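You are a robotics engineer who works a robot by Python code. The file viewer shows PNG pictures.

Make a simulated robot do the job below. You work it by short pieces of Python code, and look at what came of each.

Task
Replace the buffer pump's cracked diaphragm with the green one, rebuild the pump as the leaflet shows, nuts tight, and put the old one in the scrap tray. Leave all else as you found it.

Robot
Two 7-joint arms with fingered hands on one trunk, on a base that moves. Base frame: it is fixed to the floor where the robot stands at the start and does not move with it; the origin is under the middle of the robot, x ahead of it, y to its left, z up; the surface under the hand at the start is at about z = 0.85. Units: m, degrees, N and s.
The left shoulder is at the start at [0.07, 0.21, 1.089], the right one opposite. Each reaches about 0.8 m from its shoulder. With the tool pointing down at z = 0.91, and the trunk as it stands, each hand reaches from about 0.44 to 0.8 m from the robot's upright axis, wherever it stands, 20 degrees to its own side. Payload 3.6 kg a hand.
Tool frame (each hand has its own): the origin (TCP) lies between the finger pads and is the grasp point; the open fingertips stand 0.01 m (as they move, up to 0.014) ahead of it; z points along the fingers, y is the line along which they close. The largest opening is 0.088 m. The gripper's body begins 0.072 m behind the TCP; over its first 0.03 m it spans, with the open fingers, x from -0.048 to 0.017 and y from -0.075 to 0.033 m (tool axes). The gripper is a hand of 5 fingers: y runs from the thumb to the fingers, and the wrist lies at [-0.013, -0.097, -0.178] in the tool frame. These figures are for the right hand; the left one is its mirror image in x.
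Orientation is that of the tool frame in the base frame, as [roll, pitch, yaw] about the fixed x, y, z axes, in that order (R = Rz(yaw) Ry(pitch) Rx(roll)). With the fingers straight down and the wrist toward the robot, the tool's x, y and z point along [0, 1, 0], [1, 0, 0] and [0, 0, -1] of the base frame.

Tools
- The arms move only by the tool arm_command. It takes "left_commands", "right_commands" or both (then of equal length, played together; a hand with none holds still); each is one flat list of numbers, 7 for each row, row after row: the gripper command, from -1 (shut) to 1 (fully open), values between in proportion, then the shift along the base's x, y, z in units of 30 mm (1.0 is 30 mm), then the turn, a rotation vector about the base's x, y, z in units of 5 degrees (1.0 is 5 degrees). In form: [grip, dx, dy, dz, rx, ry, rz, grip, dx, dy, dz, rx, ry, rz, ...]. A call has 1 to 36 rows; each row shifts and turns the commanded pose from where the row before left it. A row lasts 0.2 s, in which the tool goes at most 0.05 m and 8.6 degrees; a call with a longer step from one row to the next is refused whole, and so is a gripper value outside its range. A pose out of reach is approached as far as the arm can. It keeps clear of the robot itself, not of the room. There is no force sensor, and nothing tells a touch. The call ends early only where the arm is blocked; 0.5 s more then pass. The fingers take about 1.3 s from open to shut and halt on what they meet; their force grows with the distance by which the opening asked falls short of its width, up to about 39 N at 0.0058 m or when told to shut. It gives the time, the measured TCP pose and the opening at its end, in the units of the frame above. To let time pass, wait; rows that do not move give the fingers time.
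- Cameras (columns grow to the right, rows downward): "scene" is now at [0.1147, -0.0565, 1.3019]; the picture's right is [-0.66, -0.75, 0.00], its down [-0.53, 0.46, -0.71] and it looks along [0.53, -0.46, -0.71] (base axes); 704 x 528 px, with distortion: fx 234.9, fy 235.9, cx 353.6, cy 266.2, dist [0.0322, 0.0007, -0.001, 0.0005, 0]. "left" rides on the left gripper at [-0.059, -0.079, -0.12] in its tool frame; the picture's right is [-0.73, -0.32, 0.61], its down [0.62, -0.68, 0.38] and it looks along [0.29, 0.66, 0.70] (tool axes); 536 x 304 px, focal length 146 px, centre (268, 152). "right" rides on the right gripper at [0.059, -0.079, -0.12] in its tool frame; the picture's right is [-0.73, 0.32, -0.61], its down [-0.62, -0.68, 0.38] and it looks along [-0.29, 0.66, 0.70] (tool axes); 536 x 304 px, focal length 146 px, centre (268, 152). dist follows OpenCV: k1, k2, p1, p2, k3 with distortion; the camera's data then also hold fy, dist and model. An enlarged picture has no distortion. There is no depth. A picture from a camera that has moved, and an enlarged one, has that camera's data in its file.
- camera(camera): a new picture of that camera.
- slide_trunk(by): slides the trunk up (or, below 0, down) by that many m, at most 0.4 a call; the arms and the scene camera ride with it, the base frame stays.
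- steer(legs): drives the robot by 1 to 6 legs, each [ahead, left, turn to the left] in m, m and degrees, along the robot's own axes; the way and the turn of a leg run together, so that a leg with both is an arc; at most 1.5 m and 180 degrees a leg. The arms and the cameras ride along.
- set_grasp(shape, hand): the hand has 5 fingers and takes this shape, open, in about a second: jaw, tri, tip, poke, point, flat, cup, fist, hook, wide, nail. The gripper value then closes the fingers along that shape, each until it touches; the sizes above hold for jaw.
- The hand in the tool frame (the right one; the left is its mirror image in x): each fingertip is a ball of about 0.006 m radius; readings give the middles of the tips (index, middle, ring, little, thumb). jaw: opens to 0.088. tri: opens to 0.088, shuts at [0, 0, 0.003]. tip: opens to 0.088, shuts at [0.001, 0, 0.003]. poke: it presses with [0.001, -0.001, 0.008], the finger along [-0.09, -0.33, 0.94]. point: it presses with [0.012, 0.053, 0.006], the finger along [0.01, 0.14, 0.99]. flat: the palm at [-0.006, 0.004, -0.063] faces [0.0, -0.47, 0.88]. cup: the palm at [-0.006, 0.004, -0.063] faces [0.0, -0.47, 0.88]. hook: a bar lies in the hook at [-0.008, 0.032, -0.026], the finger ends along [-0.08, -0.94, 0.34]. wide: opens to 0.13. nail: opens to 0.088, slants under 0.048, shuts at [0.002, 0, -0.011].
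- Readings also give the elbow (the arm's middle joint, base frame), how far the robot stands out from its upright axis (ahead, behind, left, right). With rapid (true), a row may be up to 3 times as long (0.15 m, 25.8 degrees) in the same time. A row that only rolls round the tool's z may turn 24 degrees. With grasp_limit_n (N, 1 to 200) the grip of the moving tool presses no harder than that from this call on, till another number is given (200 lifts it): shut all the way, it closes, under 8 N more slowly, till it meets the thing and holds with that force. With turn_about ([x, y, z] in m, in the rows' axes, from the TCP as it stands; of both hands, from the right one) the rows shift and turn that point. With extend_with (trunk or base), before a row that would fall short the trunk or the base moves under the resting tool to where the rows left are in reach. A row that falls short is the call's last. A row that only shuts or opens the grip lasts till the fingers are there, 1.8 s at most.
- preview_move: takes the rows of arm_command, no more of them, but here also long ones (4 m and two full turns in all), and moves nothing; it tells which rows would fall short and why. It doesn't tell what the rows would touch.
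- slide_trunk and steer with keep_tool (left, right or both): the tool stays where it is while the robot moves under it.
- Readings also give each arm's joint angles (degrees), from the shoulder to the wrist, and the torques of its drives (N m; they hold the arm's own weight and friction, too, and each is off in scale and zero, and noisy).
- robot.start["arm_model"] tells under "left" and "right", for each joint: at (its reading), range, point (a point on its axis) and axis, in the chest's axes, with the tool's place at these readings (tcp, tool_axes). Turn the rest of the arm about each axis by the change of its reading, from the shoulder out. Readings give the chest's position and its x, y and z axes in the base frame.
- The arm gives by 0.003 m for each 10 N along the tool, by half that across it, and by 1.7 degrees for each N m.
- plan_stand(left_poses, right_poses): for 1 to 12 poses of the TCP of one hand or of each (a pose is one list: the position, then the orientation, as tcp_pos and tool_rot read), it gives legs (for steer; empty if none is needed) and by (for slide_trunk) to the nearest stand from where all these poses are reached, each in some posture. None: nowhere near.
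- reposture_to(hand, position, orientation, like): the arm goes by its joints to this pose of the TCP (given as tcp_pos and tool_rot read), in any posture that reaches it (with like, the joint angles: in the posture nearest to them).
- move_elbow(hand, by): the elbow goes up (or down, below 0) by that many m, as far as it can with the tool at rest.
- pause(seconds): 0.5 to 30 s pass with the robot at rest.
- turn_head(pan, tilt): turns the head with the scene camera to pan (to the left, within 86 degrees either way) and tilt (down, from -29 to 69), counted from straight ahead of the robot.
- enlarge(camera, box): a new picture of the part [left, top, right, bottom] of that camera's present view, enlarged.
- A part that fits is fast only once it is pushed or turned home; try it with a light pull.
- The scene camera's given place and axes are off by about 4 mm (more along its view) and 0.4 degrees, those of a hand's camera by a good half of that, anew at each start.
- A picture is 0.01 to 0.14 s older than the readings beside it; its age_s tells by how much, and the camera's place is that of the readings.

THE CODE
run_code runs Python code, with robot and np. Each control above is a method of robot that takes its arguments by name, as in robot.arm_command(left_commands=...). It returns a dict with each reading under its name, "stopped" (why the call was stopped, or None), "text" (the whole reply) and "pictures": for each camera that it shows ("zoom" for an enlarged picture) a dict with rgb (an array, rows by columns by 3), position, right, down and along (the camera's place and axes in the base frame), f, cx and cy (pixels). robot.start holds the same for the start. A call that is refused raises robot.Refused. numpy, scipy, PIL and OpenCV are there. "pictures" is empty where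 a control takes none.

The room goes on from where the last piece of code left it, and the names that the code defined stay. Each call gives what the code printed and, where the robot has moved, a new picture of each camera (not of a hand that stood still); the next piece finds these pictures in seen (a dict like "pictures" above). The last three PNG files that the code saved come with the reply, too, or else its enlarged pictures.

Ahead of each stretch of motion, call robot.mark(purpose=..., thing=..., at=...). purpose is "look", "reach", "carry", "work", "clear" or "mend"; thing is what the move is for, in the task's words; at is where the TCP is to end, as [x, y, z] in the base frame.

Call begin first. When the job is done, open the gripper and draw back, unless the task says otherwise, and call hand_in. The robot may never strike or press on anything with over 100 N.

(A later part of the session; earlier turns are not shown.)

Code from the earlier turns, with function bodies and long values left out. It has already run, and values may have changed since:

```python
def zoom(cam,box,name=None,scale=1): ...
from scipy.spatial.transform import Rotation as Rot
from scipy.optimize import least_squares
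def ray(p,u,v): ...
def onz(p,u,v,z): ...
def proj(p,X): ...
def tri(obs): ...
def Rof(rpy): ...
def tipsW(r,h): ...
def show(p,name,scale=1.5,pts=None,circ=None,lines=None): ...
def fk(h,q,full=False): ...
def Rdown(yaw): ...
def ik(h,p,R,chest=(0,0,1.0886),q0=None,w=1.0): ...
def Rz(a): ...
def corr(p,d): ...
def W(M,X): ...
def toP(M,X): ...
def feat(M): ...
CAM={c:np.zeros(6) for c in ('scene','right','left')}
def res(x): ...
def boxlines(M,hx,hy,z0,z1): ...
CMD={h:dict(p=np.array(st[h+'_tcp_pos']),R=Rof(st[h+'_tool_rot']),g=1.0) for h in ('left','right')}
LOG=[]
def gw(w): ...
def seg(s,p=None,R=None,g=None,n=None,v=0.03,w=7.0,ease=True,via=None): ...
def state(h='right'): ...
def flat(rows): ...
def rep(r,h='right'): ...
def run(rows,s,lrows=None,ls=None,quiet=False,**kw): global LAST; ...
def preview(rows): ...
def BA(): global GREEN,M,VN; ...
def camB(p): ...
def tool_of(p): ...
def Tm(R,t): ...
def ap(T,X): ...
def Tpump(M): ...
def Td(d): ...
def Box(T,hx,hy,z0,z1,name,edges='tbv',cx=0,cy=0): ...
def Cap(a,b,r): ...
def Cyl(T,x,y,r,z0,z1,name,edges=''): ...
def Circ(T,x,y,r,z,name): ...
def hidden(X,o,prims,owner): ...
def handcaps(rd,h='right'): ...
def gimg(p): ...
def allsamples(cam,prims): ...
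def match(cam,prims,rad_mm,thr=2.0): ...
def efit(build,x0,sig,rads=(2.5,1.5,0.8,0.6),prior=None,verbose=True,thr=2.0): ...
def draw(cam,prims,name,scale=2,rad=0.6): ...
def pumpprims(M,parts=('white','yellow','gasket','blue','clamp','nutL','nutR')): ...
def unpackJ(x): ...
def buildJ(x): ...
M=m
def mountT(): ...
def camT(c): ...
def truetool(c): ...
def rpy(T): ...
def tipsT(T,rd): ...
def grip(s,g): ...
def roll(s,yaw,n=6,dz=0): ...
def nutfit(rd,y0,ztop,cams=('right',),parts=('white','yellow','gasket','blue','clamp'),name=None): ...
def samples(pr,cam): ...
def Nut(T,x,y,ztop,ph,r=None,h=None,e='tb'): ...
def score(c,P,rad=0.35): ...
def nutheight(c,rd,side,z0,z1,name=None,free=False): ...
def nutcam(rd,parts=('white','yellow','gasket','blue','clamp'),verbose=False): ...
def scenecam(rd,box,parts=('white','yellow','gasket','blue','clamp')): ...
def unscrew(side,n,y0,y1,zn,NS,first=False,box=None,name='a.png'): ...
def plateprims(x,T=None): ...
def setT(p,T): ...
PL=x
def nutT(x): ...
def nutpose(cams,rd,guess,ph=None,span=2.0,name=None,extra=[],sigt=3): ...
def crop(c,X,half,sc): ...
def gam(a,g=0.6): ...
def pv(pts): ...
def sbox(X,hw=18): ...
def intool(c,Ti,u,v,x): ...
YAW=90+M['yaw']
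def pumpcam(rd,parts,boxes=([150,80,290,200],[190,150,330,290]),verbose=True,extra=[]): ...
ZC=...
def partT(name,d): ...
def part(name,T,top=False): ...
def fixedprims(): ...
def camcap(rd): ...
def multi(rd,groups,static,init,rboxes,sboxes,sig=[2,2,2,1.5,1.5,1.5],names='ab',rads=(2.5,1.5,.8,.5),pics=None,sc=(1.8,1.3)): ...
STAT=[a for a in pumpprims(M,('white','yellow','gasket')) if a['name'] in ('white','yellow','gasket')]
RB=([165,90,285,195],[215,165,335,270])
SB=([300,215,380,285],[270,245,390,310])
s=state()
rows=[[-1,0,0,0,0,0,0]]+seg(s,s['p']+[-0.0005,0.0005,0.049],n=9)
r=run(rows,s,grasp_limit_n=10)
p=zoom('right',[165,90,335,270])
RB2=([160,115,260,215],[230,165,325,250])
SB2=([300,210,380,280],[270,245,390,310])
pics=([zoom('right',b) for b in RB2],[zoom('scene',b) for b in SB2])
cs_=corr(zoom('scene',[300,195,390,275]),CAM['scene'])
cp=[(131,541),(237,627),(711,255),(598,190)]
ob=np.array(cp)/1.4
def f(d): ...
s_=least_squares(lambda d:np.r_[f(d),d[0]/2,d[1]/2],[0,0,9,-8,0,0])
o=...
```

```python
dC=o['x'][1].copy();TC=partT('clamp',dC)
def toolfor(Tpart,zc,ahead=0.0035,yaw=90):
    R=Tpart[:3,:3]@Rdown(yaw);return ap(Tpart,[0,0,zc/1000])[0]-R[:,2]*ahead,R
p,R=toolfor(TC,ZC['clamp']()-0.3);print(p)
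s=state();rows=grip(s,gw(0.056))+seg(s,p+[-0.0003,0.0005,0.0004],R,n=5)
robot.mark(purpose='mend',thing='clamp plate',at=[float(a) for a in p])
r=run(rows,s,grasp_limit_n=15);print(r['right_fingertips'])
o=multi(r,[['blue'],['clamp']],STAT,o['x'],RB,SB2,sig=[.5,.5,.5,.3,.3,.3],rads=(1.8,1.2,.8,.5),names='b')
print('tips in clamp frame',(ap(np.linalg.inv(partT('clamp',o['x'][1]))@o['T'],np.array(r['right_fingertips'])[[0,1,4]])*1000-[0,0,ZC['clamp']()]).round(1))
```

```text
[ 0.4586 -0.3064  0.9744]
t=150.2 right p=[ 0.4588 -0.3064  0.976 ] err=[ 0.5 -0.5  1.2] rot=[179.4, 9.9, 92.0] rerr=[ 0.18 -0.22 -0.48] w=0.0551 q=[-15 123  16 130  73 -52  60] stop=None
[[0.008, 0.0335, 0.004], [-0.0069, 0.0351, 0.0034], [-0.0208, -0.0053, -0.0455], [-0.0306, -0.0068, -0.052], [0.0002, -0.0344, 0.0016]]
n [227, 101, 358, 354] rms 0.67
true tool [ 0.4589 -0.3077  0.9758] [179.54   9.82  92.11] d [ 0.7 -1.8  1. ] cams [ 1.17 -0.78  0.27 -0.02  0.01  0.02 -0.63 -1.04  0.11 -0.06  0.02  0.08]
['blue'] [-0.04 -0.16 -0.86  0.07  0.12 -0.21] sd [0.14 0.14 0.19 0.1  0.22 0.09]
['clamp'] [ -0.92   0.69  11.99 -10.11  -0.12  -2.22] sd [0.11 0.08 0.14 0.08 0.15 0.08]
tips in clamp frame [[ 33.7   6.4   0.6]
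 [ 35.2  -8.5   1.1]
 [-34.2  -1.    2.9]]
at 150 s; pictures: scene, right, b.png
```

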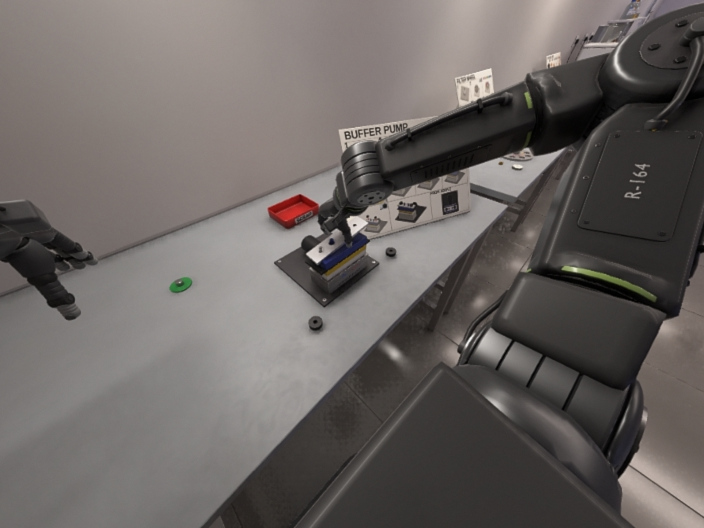

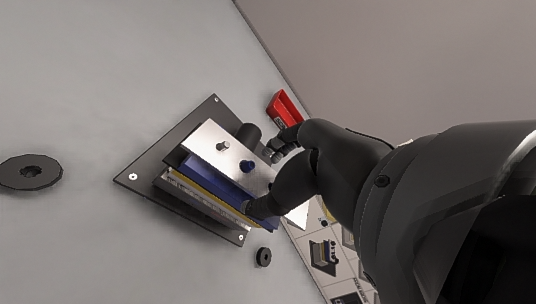

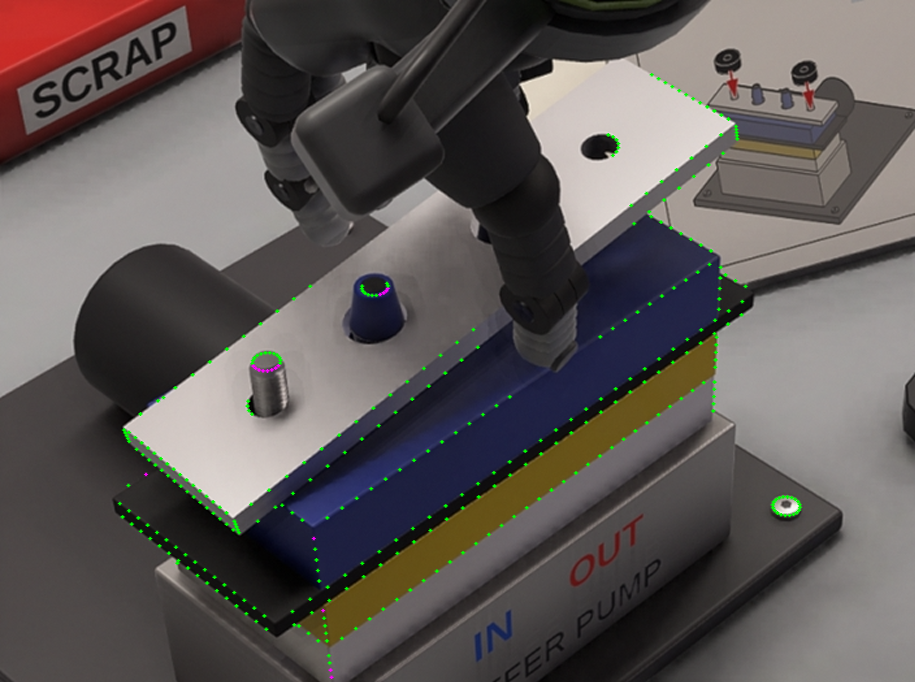

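```python
s=state();rows=seg(s,s['p']+[-0.0002,0.0005,-0.0026],n=1)+[[s['g'],0,0,0,0,0,0]]+grip(s,gw(0.035))
r=run(rows,s);print(r['right_fingertips'])
o=multi(r,[['blue'],['clamp']],STAT,o['x'],RB,SB2,sig=[1,1,1,.7,.7,.7],rads=(1.8,1.2,.8,.5),names='b')
def tipsin(o,i,name,r): print('tips in',name,(ap(np.linalg.inv(partT(name,o['x'][i]))@o['T'],np.array(r['right_fingertips'])[[0,1,4]])*1000-[0,0,ZC[name]()]).round(1).tolist())
tipsin(o,1,'clamp',r)
p=zoom('right',[235,140,305,210]);show(p,'a.png',2)
```

```text
t=152.4 right p=[ 0.4592 -0.3065  0.9724] err=[ 1.1 -1.1  0.2] rot=[179.4, 9.9, 92.0] rerr=[ 0.18 -0.22 -0.48] w=0.0333 q=[-16 123  16 130  72 -52  61] stop=None
[[0.0068, 0.0235, 0.0036], [-0.0077, 0.0229, 0.0031], [-0.0211, -0.0054, -0.0511], [-0.0294, -0.0079, -0.0563], [0.0008, -0.0255, 0.0033]]
n [215, 107, 349, 343] rms 0.64
true tool [ 0.4591 -0.3076  0.9727] [179.58   9.8   92.1 ] d [ 1.  -2.3  0.5] cams [ 1.67  0.78  1.25 -0.01  0.01  0.01 -0.6  -1.09  0.03 -0.06  0.02  0.08]
['blue'] [ 0.09 -0.36 -1.16  0.03  0.22 -0.24] sd [0.16 0.16 0.21 0.11 0.27 0.09]
['clamp'] [ -1.02   0.57  11.98 -10.12  -0.21  -1.94] sd [0.12 0.08 0.15 0.09 0.18 0.08]
tips in clamp [[24.0, 5.8, -2.1], [23.2, -8.7, -1.6], [-25.1, 0.4, -1.7]]
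at 152 s; pictures: scene, right, b.png, a.png
```

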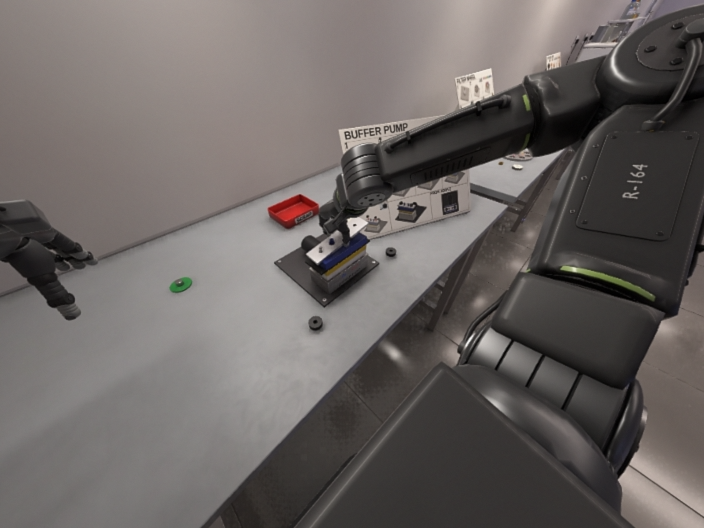

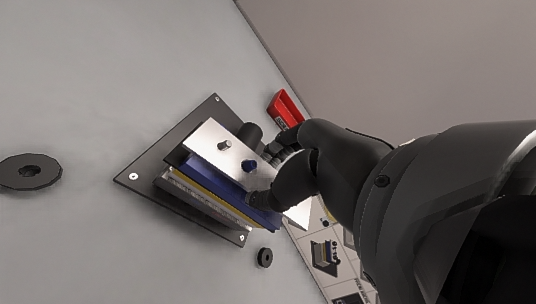

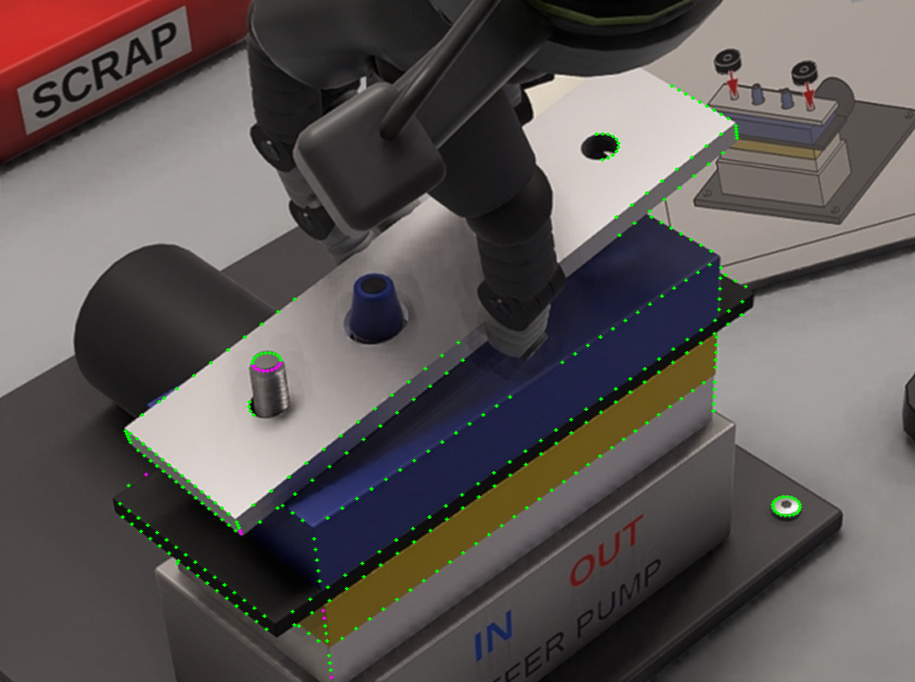

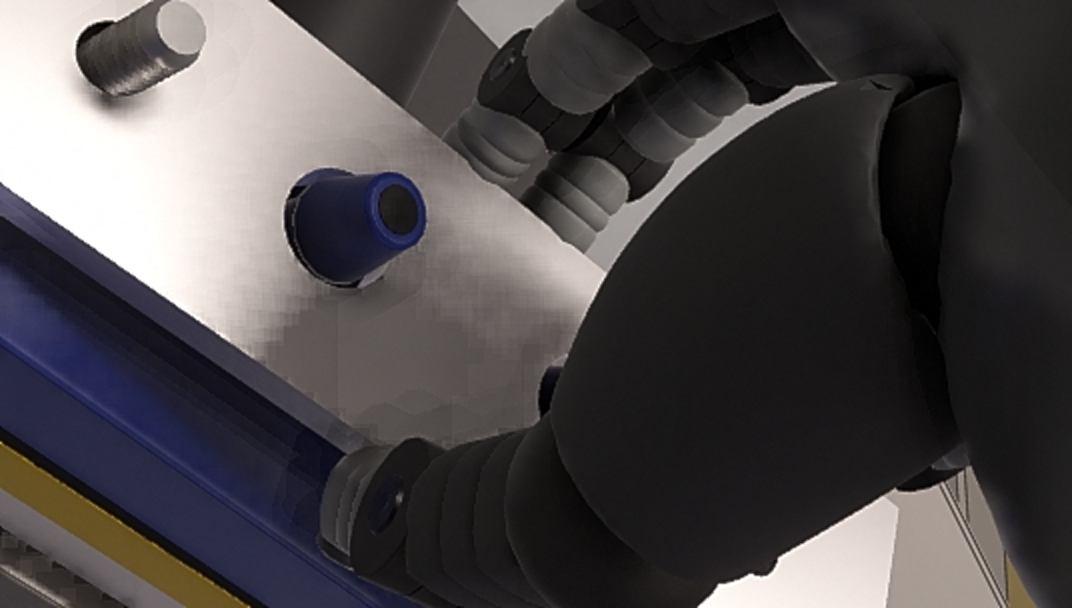

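```python
def cmdT(s=None):
    s=s or CMD['right'];return Tm(s['R'],s['p'])
def moveheld(s,name,dnow,dtgt,T0=None,**kw):
    T=partT(name,dtgt)@np.linalg.inv(partT(name,dnow))@(cmdT() if T0 is None else T0)
    return seg(s,T[:3,3],T[:3,:3],**kw)
dn=o['x'][1].copy();s=state();T0=cmdT()
rows=moveheld(s,'clamp',dn,[0.3,0.0,12.8,-9.2,0,0.2],T0,n=2)+moveheld(s,'clamp',dn,[0.1,0,4.8,0,0,0],T0,n=5)
robot.mark(purpose='mend',thing='clamp plate',at=[float(a) for a in s['p']])
r=run(rows,s);print(r['right_fingertips'])
o=multi(r,[['blue'],['clamp']],STAT,[[0,0,0,0,0,0],[0,0,4.8,0,0,0]],RB,SB2,sig=[1,1,1,.7,.7,.7],rads=(2.5,1.5,.8,.5),names='b');tipsin(o,1,'clamp',r)
```

```text
t=154.4 right p=[ 0.4604 -0.3076  0.9639] err=[ 1.2 -1.5 -1.5] rot=[179.9, -0.1, 94.2] rerr=[ 0.06 -0.16 -0.3 ] w=0.0354 q=[-13 115  13 128  79 -47  51] stop=None
[[0.0068, 0.0235, 0.0036], [-0.0077, 0.0229, 0.0031], [-0.0208, -0.0046, -0.0517], [-0.0296, -0.0049, -0.0574], [0.0, -0.0245, 0.002]]
n [209, 126, 399, 406] rms 0.67
true tool [ 0.4601 -0.3086  0.9652] [179.95  -0.16  94.13] d [ 0.9 -2.5 -0.1] cams [ 0.31  0.01 -0.04  0.02 -0.05  0.01 -0.72 -1.22  0.02 -0.07  0.03  0.08]
['blue'] [-0.58  0.32 -0.23  0.23  0.29 -0.02] sd [0.11 0.12 0.18 0.11 0.18 0.09]
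['clamp'] [-0.23 -0.31  5.83 -3.04  0.14 -0.05] sd [0.11 0.08 0.13 0.07 0.16 0.07]
tips in clamp [[24.1, 6.1, -2.9], [23.3, -8.4, -3.2], [-24.0, -0.3, -1.8]]
at 154 s; pictures: scene, right, b.png
```

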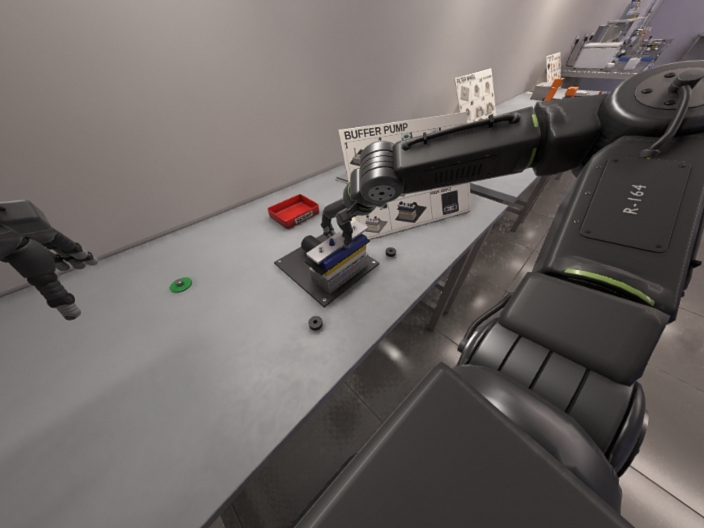

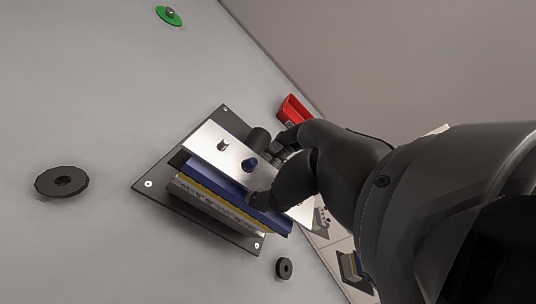

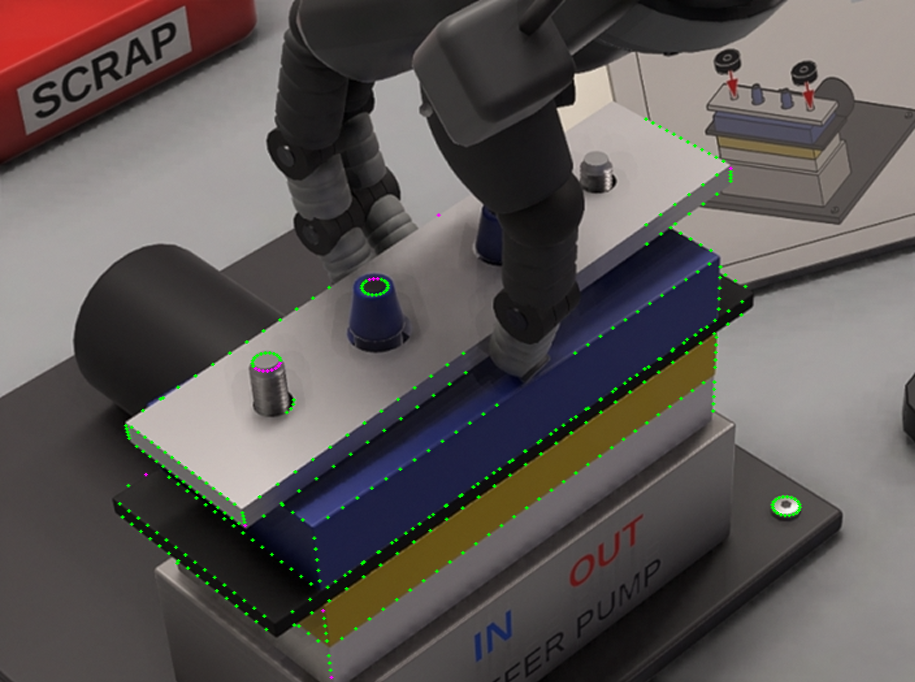

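```python
s=state();rows=grip(s,gw(0.06))+seg(s,s['p']+[0,0,0.036],n=3)
robot.mark(purpose='mend',thing='clamp plate',at=[float(a) for a in s['p']])
r=run(rows,s)
pA=W(M,[0,4,947.0])[0]
robot.mark(purpose='reach',thing='blue pump head with clamp plate',at=[float(a) for a in pA])
r=robot.set_grasp(shape='jaw',hand='right');CMD['right']['g']=1.0;rep(r)
s=state();s['g']=gw(0.072);rows=seg(s,pA+[-0.0007,0.0015,0],Rdown(YAW+0.3),n=5)
r=run(rows,s);print(r['right_fingertips'])
o=multi(r,[['blue'],['clamp']],STAT,np.zeros((2,6)),RB,SB2,sig=[.7,.7,.2,.1,.1,.5],rads=(2,1.3,.8,.5),names='b')
def tipsin(o,i,name,r,idx=[0,1,2,3,4]): print('tips in',name,(ap(np.linalg.inv(partT(name,o['x'][i]))@o['T'],np.array(r['right_fingertips'])[idx])*1000-[0,0,ZC[name]()]).round(1).tolist())
tipsin(o,0,'blue',r)
```

```text
t=156.5 right p=[ 0.4586 -0.3073  1.0024] err=[-0.6 -1.2  1. ] rot=[179.9, -0.1, 94.2] rerr=[ 0.06 -0.16 -0.3 ] w=0.0621 q=[ -9 116  15 126  87 -50  46] stop=None
t=157.4 right p=[ 0.4587 -0.3074  1.0022] err=[-0.5 -1.3  0.8] rot=[179.9, -0.1, 94.2] rerr=[ 0.06 -0.16 -0.3 ] w=0.0786 q=[ -9 116  15 126  87 -50  46] stop=None
t=159.3 right p=[ 0.4596 -0.3036  0.9462] err=[ 0.9 -1.4 -0.8] rot=[179.8, 0.0, 94.7] rerr=[ 0.02 -0.2  -0.35] w=0.0701 q=[-16 115  13 128  74 -45  55] stop=None
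[[0.0052, 0.0424, 0.0032], [-0.0086, 0.0421, 0.0024], [-0.0227, 0.0432, -0.0002], [-0.0359, 0.0427, -0.0119], [0.0002, -0.0431, 0.0014]]
n [235, 90, 369, 393] rms 0.74
true tool [ 0.4601 -0.3037  0.9463] [179.86  -0.07  94.68] d [ 1.4 -1.5 -0.7] cams [ 1.01 -0.72 -0.52  0.03 -0.    0.02 -0.85 -0.91  0.49 -0.04  0.05  0.07]
['blue'] [-0.64  0.43  0.13  0.06 -0.05 -0.11] sd [0.1  0.09 0.12 0.08 0.08 0.08]
['clamp'] [-0.21 -0.38  0.04  0.07  0.02 -0.  ] sd [0.1  0.07 0.11 0.06 0.08 0.07]
tips in blue [[43.7, 8.7, -3.3], [43.4, -5.1, -2.5], [44.5, -19.2, 0.1], [44.0, -32.4, 11.8], [-41.8, 3.7, -1.6]]
at 159 s; pictures: scene, right, b.png
```

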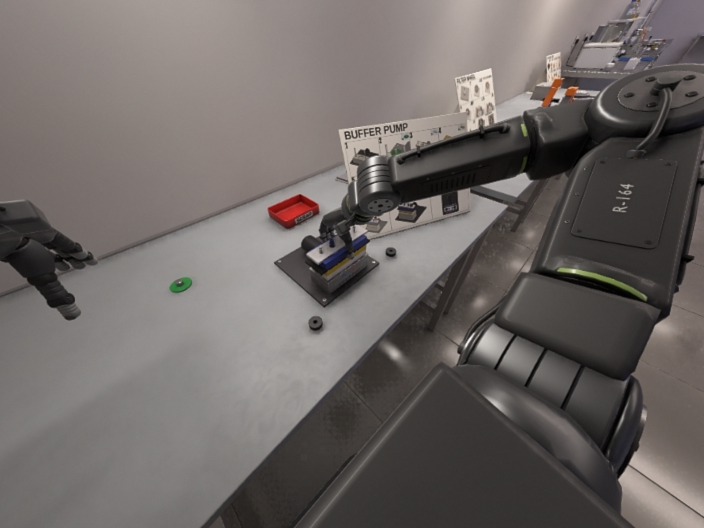

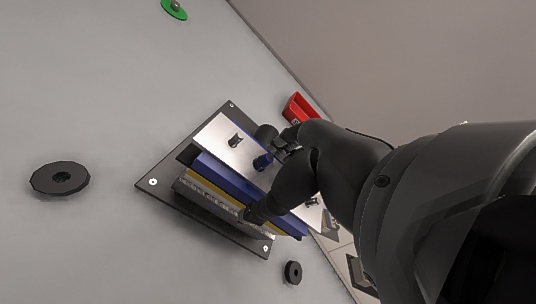

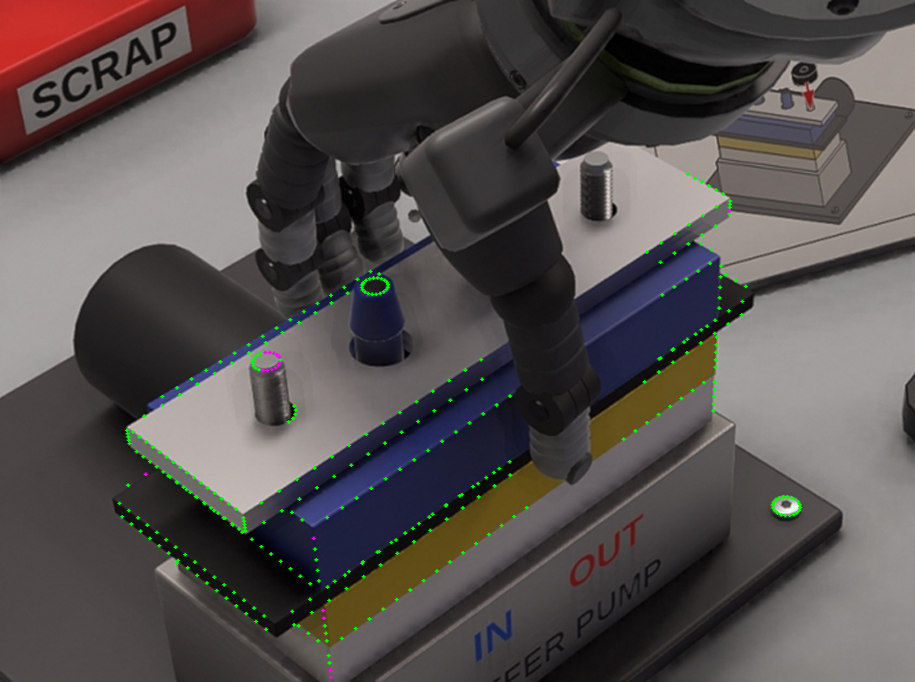

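```python
s=state();rows=seg(s,s['p']+[-0.0007,0,0.0008],n=1)+grip(s,gw(0.050))+[[s['g'],0,0,0,0,0,0]]
GRASP_A=state();GRASP_A.update(p=s['p'].copy(),g=s['g'])
rows+=seg(s,s['p']+[0,0,0.012],n=3)
robot.mark(purpose='carry',thing='blue pump head with clamp plate',at=[0.54,-0.11,0.862])
r=run(rows,s,grasp_limit_n=30);print(r['right_fingertips'],r['right_joint torques'])
o=multi(r,[['blue'],['clamp']],STAT,[[0,0,11,0,0,0]]*2,RB,SB2,sig=[1,1,2,.7,.7,.7],rads=(2.5,1.5,.8,.5),names='ab');tipsin(o,0,'blue',r)
```

```text
t=161.7 right p=[ 0.4597 -0.3019  0.9577] err=[ 1.7  0.3 -2.1] rot=[179.7, 0.0, 94.7] rerr=[ 0.03 -0.3  -0.35] w=0.0465 q=[-14 115  13 128  77 -46  53] stop=None
[[0.0059, 0.0288, 0.0033], [-0.0087, 0.0295, 0.0047], [-0.0226, 0.0294, -0.0006], [-0.0356, 0.0256, -0.0103], [-0.0004, -0.0306, 0.0036]] [5.41, 13.25, 4.32, -2.16, -0.08, 0.18, 0.01]
n [129, 60, 242, 281] rms 0.87
true tool [ 0.4596 -0.3038  0.9583] [179.87   0.03  94.71] d [ 1.6 -1.7 -1.5] cams [ 0.18 -1.09 -0.07  0.01 -0.01  0.02 -1.   -0.05 -0.36  0.03 -0.   -0.04]
['blue'] [ 0.63 -0.5   9.83  0.42  0.65 -0.17] sd [0.25 0.2  0.34 0.21 0.42 0.16]
['clamp'] [ 1.35  2.26  9.68  0.39 -0.68 -0.01] sd [0.22 0.11 0.25 0.16 0.36 0.14]
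tips in blue [[28.4, 10.3, -0.8], [29.1, -4.3, -2.1], [29.0, -18.2, 3.3], [25.1, -31.1, 13.0], [-31.0, 3.8, -1.9]]
at 162 s; pictures: scene, right, a.png, b.png
```

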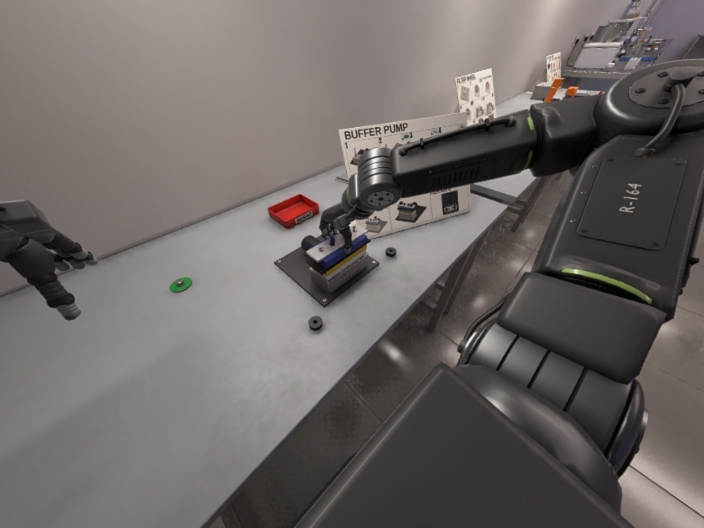

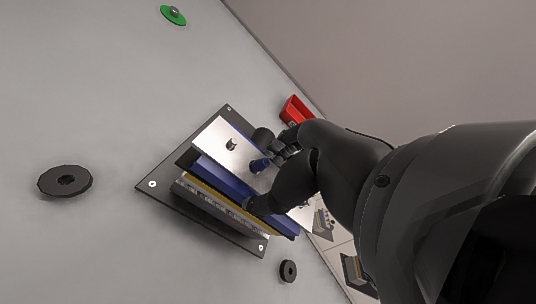

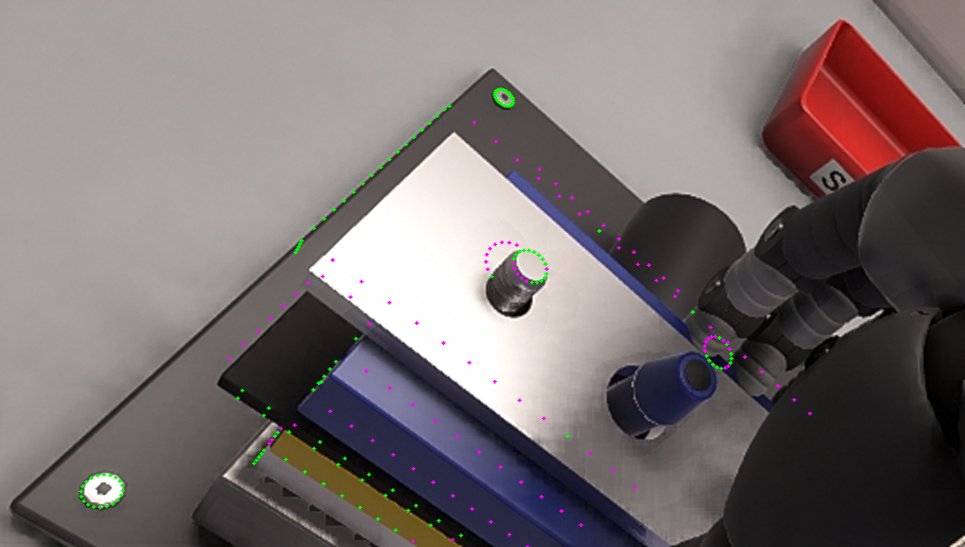

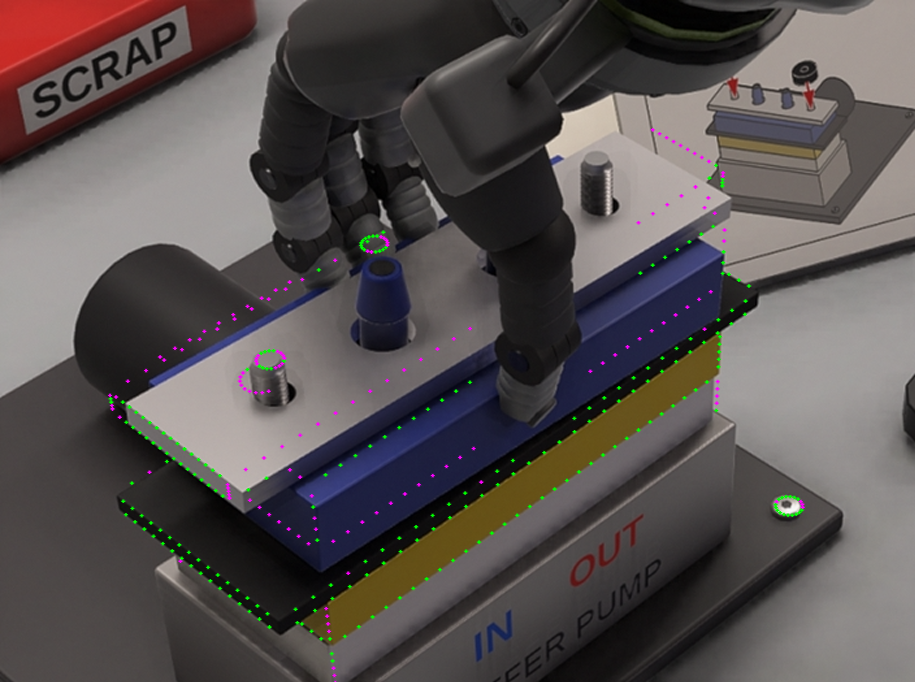

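```python
STAT2=[a for a in STAT if a['name']!='gasket']
best=None
o=multi(r,[['blue'],['clamp'],['gasket']],STAT2,[[0,-.3,3.5,0,0,0],[0,-.3,3.5,0,0,0],[0,-.3,1,0,0,0]],RB,SB2,sig=[1,1,2,.7,.7,.7],rads=(2.5,1.5,.8,.5),names='');tipsin(o,0,'blue',r)
p=zoom('scene',[325,228,375,266]);show(p,'a.png',1.5)
p=zoom('scene',[305,245,345,280]);show(p,'b.png',1.3)
p=zoom('right',[220,175,290,235]);show(p,'c.png',2)
```

```text
n [216, 106, 391, 417] rms 0.74
true tool [ 0.4599 -0.304   0.9581] [179.83   0.04  94.73] d [ 1.9 -1.8 -1.7] cams [ 0.18 -0.98  0.32  0.04  0.01  0.01 -0.99 -0.37 -0.04  0.02  0.04 -0.05]
['blue'] [ 0.22 -1.    2.05  2.09 -0.39 -0.06] sd [0.15 0.14 0.22 0.13 0.2  0.1 ]
['clamp'] [ 0.38 -0.89  2.73  2.09 -1.01 -0.08] sd [0.14 0.1  0.16 0.07 0.15 0.07]
['gasket'] [ 0.53 -1.15 -0.99 -0.05  0.27  0.04] sd [0.13 0.11 0.19 0.1  0.22 0.07]
tips in blue [[29.1, 10.8, 5.9], [29.8, -3.8, 5.0], [29.7, -17.5, 10.8], [26.0, -30.2, 21.0], [-30.3, 4.5, 6.0]]
at 162 s; pictures: a.png, b.png, c.png
```

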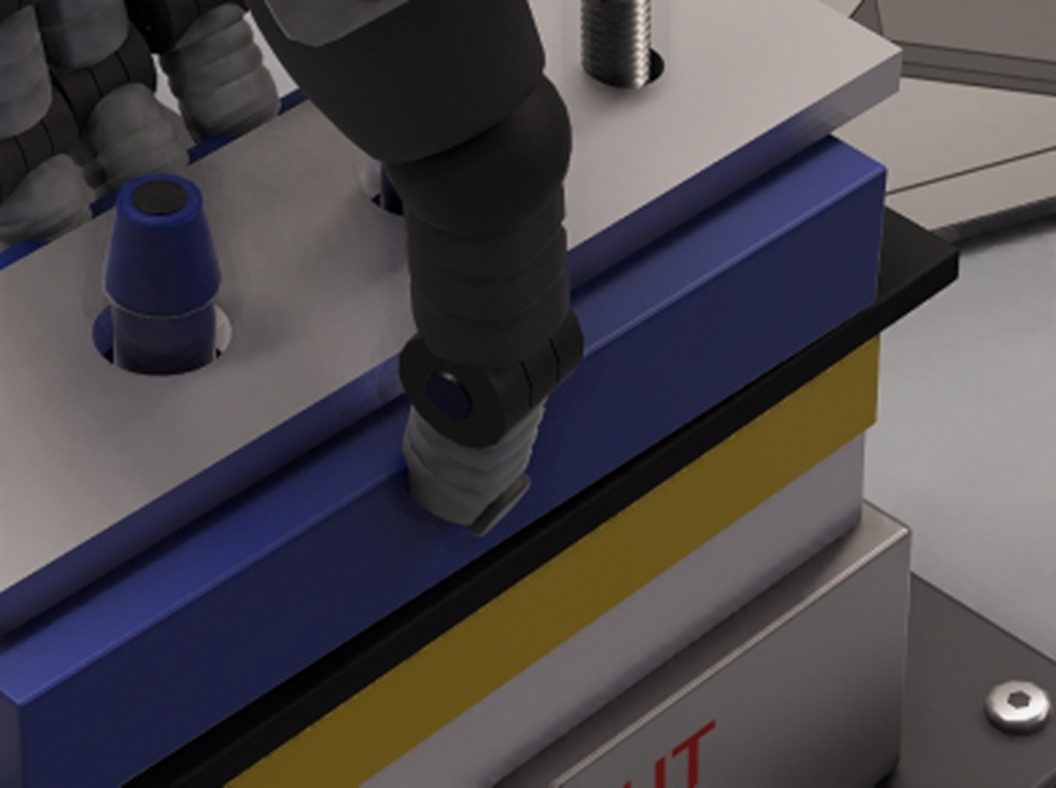

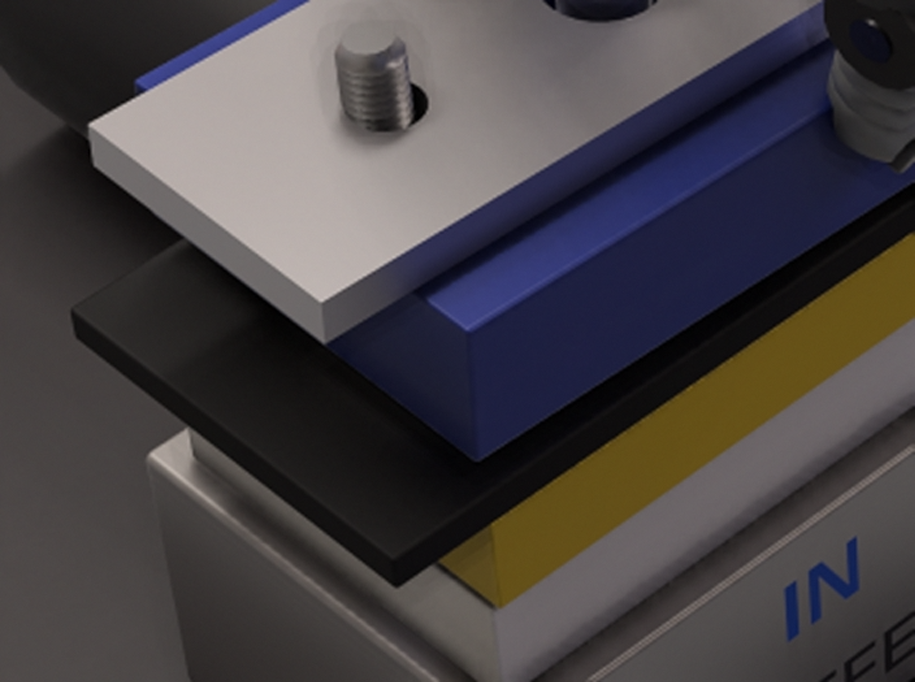

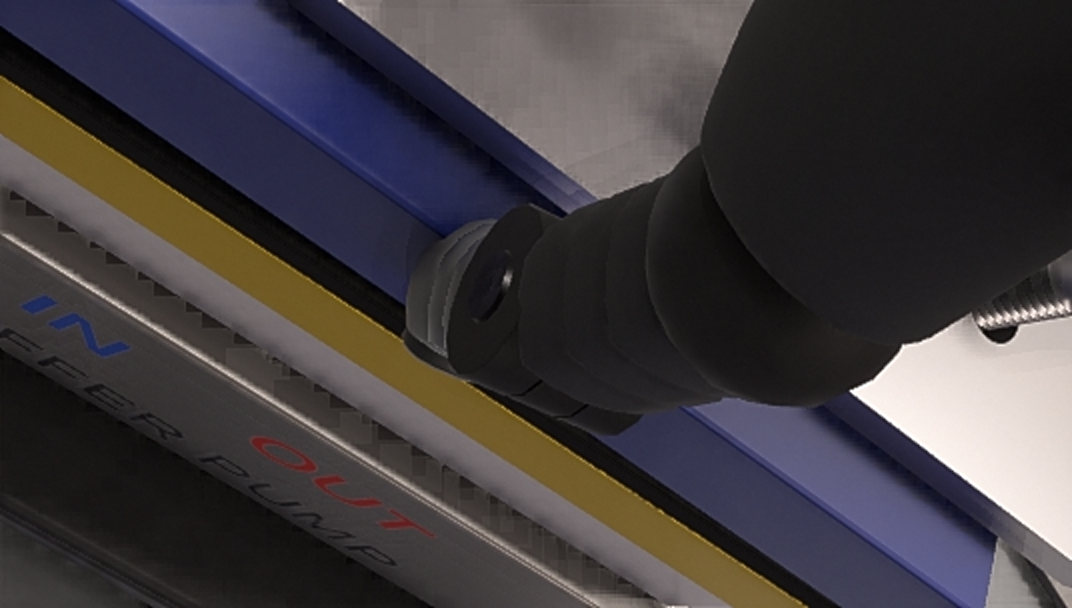

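```python
tq=[]
for i in range(6):
    r=robot.pause(seconds=0.5);tq.append(r['right_joint torques'])
rep(r);print(np.mean(tq,0),np.std(tq,0),r['right_fingertips'])
o=multi(r,[['blue'],['clamp'],['gasket']],STAT2,o['x'],RB,SB2,sig=[1,1,2,.7,.7,.7],rads=(2.5,1.5,.8,.5),names='');tipsin(o,0,'blue',r)
p=zoom('scene',[305,245,345,280]);show(p,'b.png',1.3)
def jac(q):
    p0,R0_=fk('right',q);J=np.zeros((6,7))
    for i in range(7):
        d=np.array(q,float);d[i]+=0.01;p1,R1=fk('right',d);J[:3,i]=(p1-p0)/np.radians(.01);J[3:,i]=Rot.from_matrix(R1@R0_.T).as_rotvec()/np.radians(.01)
    return J
print(jac(r['right_joint angles'])[:3])
for l in LOG[-9:]: print(l['time'],l['right_tcp_pos'],l['right_grip_width'],l['right_joint torques'])
```

```text
t=164.7 right p=[ 0.4595 -0.3019  0.9577] err=[ 1.5  0.3 -2.1] rot=[179.8, 0.0, 94.7] rerr=[ 0.02 -0.2  -0.35] w=0.0471 q=[-14 115  13 128  77 -46  53] stop=None
[ 5.69   12.2733  4.15   -2.0133 -0.155   0.1867 -0.0117] [0.1358 0.2793 0.0428 0.0941 0.005  0.0189 0.0134] [[0.0047, 0.0293, 0.0033], [-0.0093, 0.0306, 0.0036], [-0.0226, 0.0294, -0.0006], [-0.0354, 0.026, -0.01], [-0.0004, -0.0306, 0.0036]]
n [234, 107, 392, 420] rms 0.73
true tool [ 0.4593 -0.3037  0.9584] [179.87   0.08  94.72] d [ 1.3 -1.5 -1.4] cams [-0.11 -1.03 -0.23  0.03  0.03 -0.02 -0.91 -0.26  0.31  0.01  0.03 -0.03]
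['blue'] [-0.31 -0.48  1.94  1.75 -0.49  0.12] sd [0.14 0.12 0.2  0.12 0.19 0.1 ]
['clamp'] [-0.02 -0.64  2.33  1.48 -1.19  0.04] sd [0.14 0.09 0.15 0.07 0.15 0.07]
['gasket'] [ 0.06 -0.84 -0.49  0.08  0.11  0.12] sd [0.13 0.11 0.19 0.09 0.26 0.07]
tips in blue [[29.6, 9.3, 6.3], [30.8, -4.7, 6.5], [29.6, -17.9, 11.1], [26.3, -30.4, 20.9], [-30.3, 4.3, 6.6]]
[[ 0.1283  0.022   0.1529 -0.2742 -0.1067  0.0866  0.0075]
 [ 0.0007 -0.0289  0.1737  0.2966  0.0983  0.1683  0.0304]
 [ 0.3868  0.0866  0.3402 -0.1352 -0.0476  0.0658  0.0074]]
142.8 [0.4599, -0.3095, 0.9543] 0.0757 [4.98, 12.91, 4.02, -2.28, -0.26, 0.29, -0.02]
144.8 [0.4602, -0.31, 0.9538] 0.0454 [5.06, 12.07, 4.15, -0.53, 0.05, 0.48, 0.08]
147.4 [0.4594, -0.3072, 1.0047] 0.0091 [4.79, 13.18, 3.92, -2.53, -0.21, 0.29, -0.03]
150.2 [0.4588, -0.3064, 0.976] 0.0551 [5.27, 10.84, 3.57, -2.63, -0.35, 0.17, -0.04]
152.4 [0.4592, -0.3065, 0.9724] 0.0333 [5.66, 11.4, 3.47, -2.45, -0.17, 0.01, -0.06]
154.4 [0.4604, -0.3076, 0.9639] 0.0354 [4.71, 12.08, 3.8, -1.9, -0.23, 0.22, 0.02]
156.5 [0.4586, -0.3073, 1.0024] 0.0621 [4.92, 13.29, 4.08, -2.85, -0.17, 0.25, -0.08]
159.3 [0.4596, -0.3036, 0.9462] 0.0701 [5.03, 11.5, 3.68, -1.68, -0.2, 0.21, 0.0]
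161.7 [0.4597, -0.3019, 0.9577] 0.0465 [5.41, 13.25, 4.32, -2.16, -0.08, 0.18, 0.01]
at 165 s; pictures: scene, b.png
```

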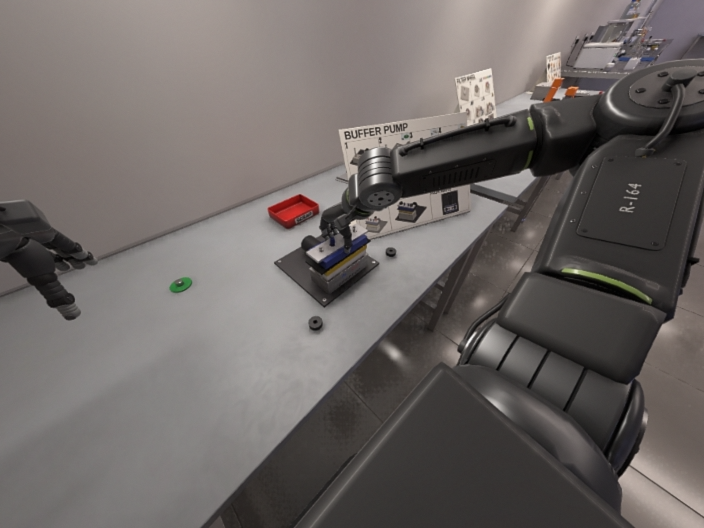

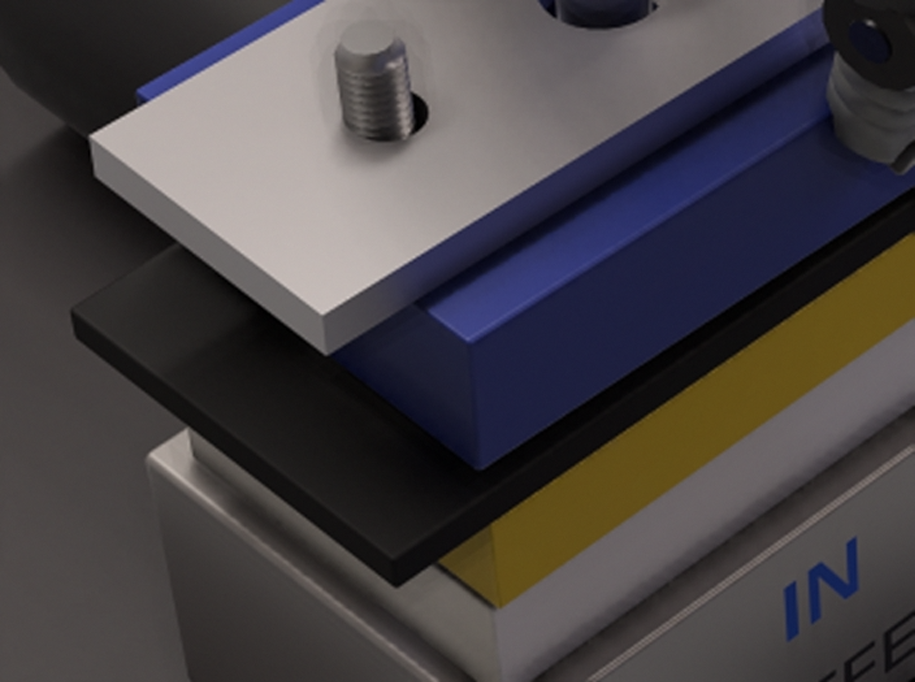

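```python
s=state();rows=seg(s,s['p']+[0,0,-0.002],n=1)+grip(s,gw(0.064))+seg(s,GRASP_A['p']+[-0.0003,-0.001,0.0003],n=2)+[[s['g'],0,0,0,0,0,0]]+grip(s,gw(0.042))+[[s['g'],0,0,0,0,0,0]]
robot.mark(purpose='mend',thing='blue pump head with clamp plate',at=[float(a) for a in s['p']])
r=run(rows,s,grasp_limit_n=200);print(r['right_fingertips'],r['right_joint torques']);GRASP_A=state()
o=multi(r,[['blue'],['clamp'],['gasket']],STAT2,np.zeros((3,6)),RB,SB2,sig=[1,1,1,.7,.7,.7],rads=(2.5,1.5,.8,.5),names='');tipsin(o,0,'blue',r)
p=zoom('scene',[320,222,375,264]);show(p,'a.png',1.5)
p=zoom('right',[225,130,315,230]);show(p,'c.png',2)
```

```text
t=168.1 right p=[ 0.4585 -0.3031  0.948 ] err=[ 0.8  0.1 -0.1] rot=[179.6, 0.1, 94.9] rerr=[-0.06 -0.41 -0.15] w=0.0386 q=[-16 114  12 128  75 -45  54] stop=None
[[0.0057, 0.0296, 0.0031], [-0.0088, 0.0306, 0.0047], [-0.0223, 0.0313, -0.0001], [-0.0349, 0.0322, -0.0091], [0.0006, -0.0287, 0.0031]] [4.23, 12.54, 3.41, -2.42, -0.14, -0.02, 0.05]
n [217, 96, 361, 396] rms 0.68
true tool [ 0.4591 -0.3047  0.9483] [179.59   0.13  94.94] d [ 1.3 -1.5  0.2] cams [ 0.77 -0.6  -0.21 -0.04  0.05  0.03 -0.61 -0.09  0.06  0.02  0.02 -0.03]
['blue'] [ 0.65 -0.53  0.25  0.3  -0.29  0.19] sd [0.14 0.13 0.19 0.13 0.16 0.11]
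['clamp'] [ 0.94 -0.52  0.01 -0.   -0.01  0.09] sd [0.13 0.09 0.15 0.09 0.15 0.08]
['gasket'] [ 0.37 -0.81 -0.54  0.1   0.01  0.09] sd [0.12 0.1  0.18 0.09 0.25 0.07]
tips in blue [[28.5, 9.3, -1.4], [29.5, -5.2, -2.9], [30.2, -18.7, 2.0], [31.1, -31.2, 11.1], [-29.8, 4.2, -1.5]]
at 168 s; pictures: scene, right, a.png, c.png
```

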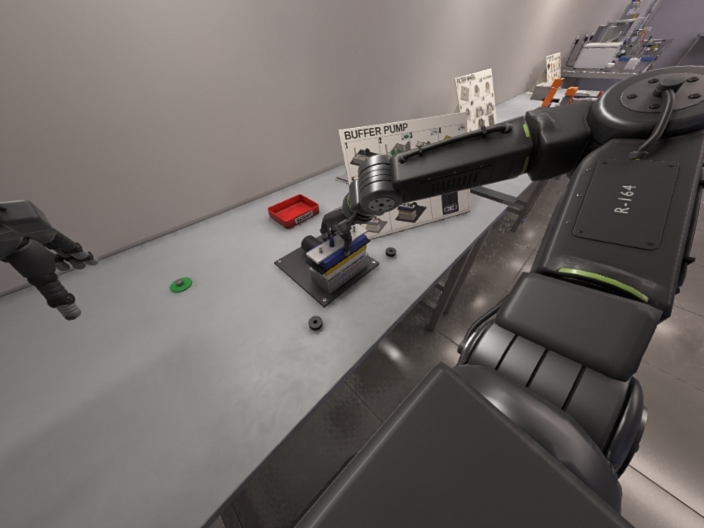

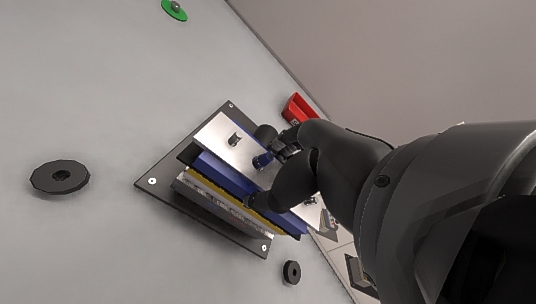

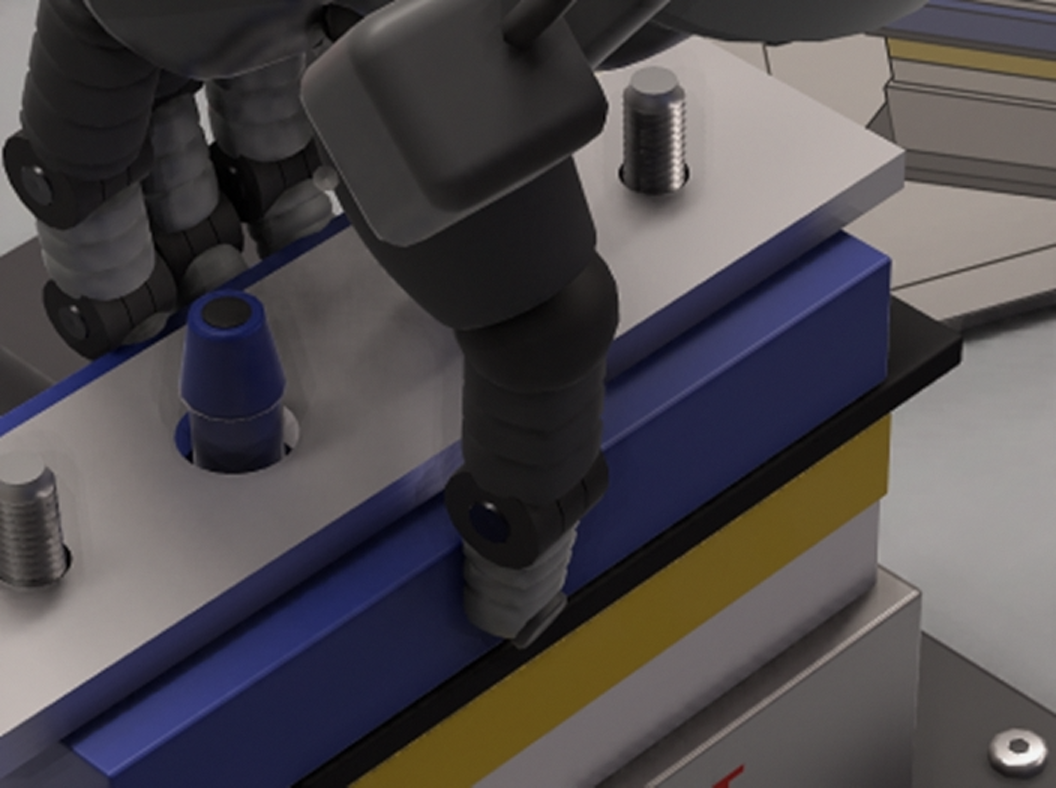

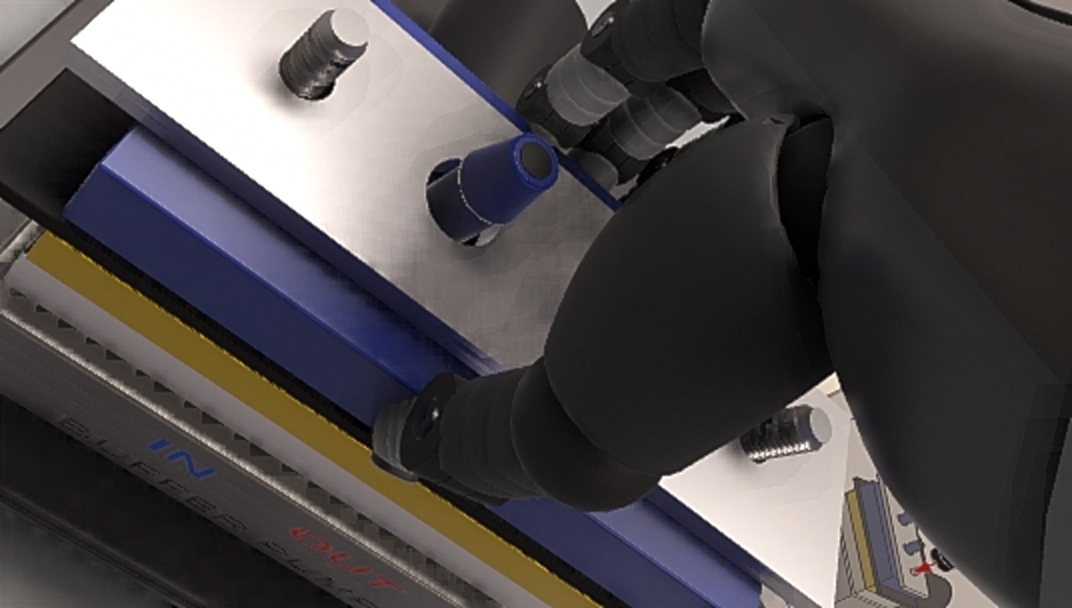

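```python
s=state();rows=seg(s,s['p']+[0,0.0003,0.012],n=3)
robot.mark(purpose='carry',thing='blue pump head with clamp plate',at=[0.54,-0.11,0.862])
r=run(rows,s);print(r['right_fingertips'],r['right_joint torques'])
p=zoom('scene',[300,210,380,280]);show(p,'a.png',1.4)
o=multi(r,[['blue'],['clamp'],['gasket']],STAT2,[[.5,-.5,10,0,0,0],[.5,-.5,10,0,0,0],[.3,-.8,0,0,0,0]],RB,SB2,sig=[1,1,2,.7,.7,.7],rads=(2.5,1.5,.8,.5),names='');tipsin(o,0,'blue',r)
```

```text
t=169.3 right p=[ 0.4577 -0.3039  0.9591] err=[-0. -1. -1.] rot=[179.8, 0.1, 94.8] rerr=[-0.08 -0.21 -0.25] w=0.039 q=[-14 115  13 128  78 -46  52] stop=None
[[0.0064, 0.0308, 0.0032], [-0.0085, 0.0305, 0.0038], [-0.0231, 0.0299, 0.0004], [-0.0348, 0.0338, -0.0098], [0.0011, -0.0291, 0.0029]] [6.5, 13.4, 4.75, -3.22, -0.39, 0.24, -0.01]
n [171, 84, 291, 316] rms 0.77
true tool [ 0.4592 -0.3047  0.9589] [179.76  -0.    94.79] d [ 1.5 -1.8 -1.2] cams [ 0.85  0.06  1.26 -0.01  0.03 -0.02 -0.73 -0.25 -0.55  0.02  0.02 -0.05]
['blue'] [-1.45  1.2  10.78  0.51 -0.03 -0.11] sd [0.18 0.19 0.27 0.15 0.2  0.1 ]
['clamp'] [ 0.47 -0.44  9.31 -0.08 -0.86  0.07] sd [0.18 0.11 0.18 0.09 0.35 0.12]
['gasket'] [ 0.26 -0.93 -0.61 -0.04  0.02 -0.11] sd [0.14 0.11 0.2  0.1  0.23 0.07]
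tips in blue [[31.9, 8.3, -1.4], [31.6, -6.6, -1.9], [31.1, -21.2, 1.6], [35.0, -32.8, 12.0], [-28.0, 2.8, -1.3]]
at 169 s; pictures: scene, right, a.png
```

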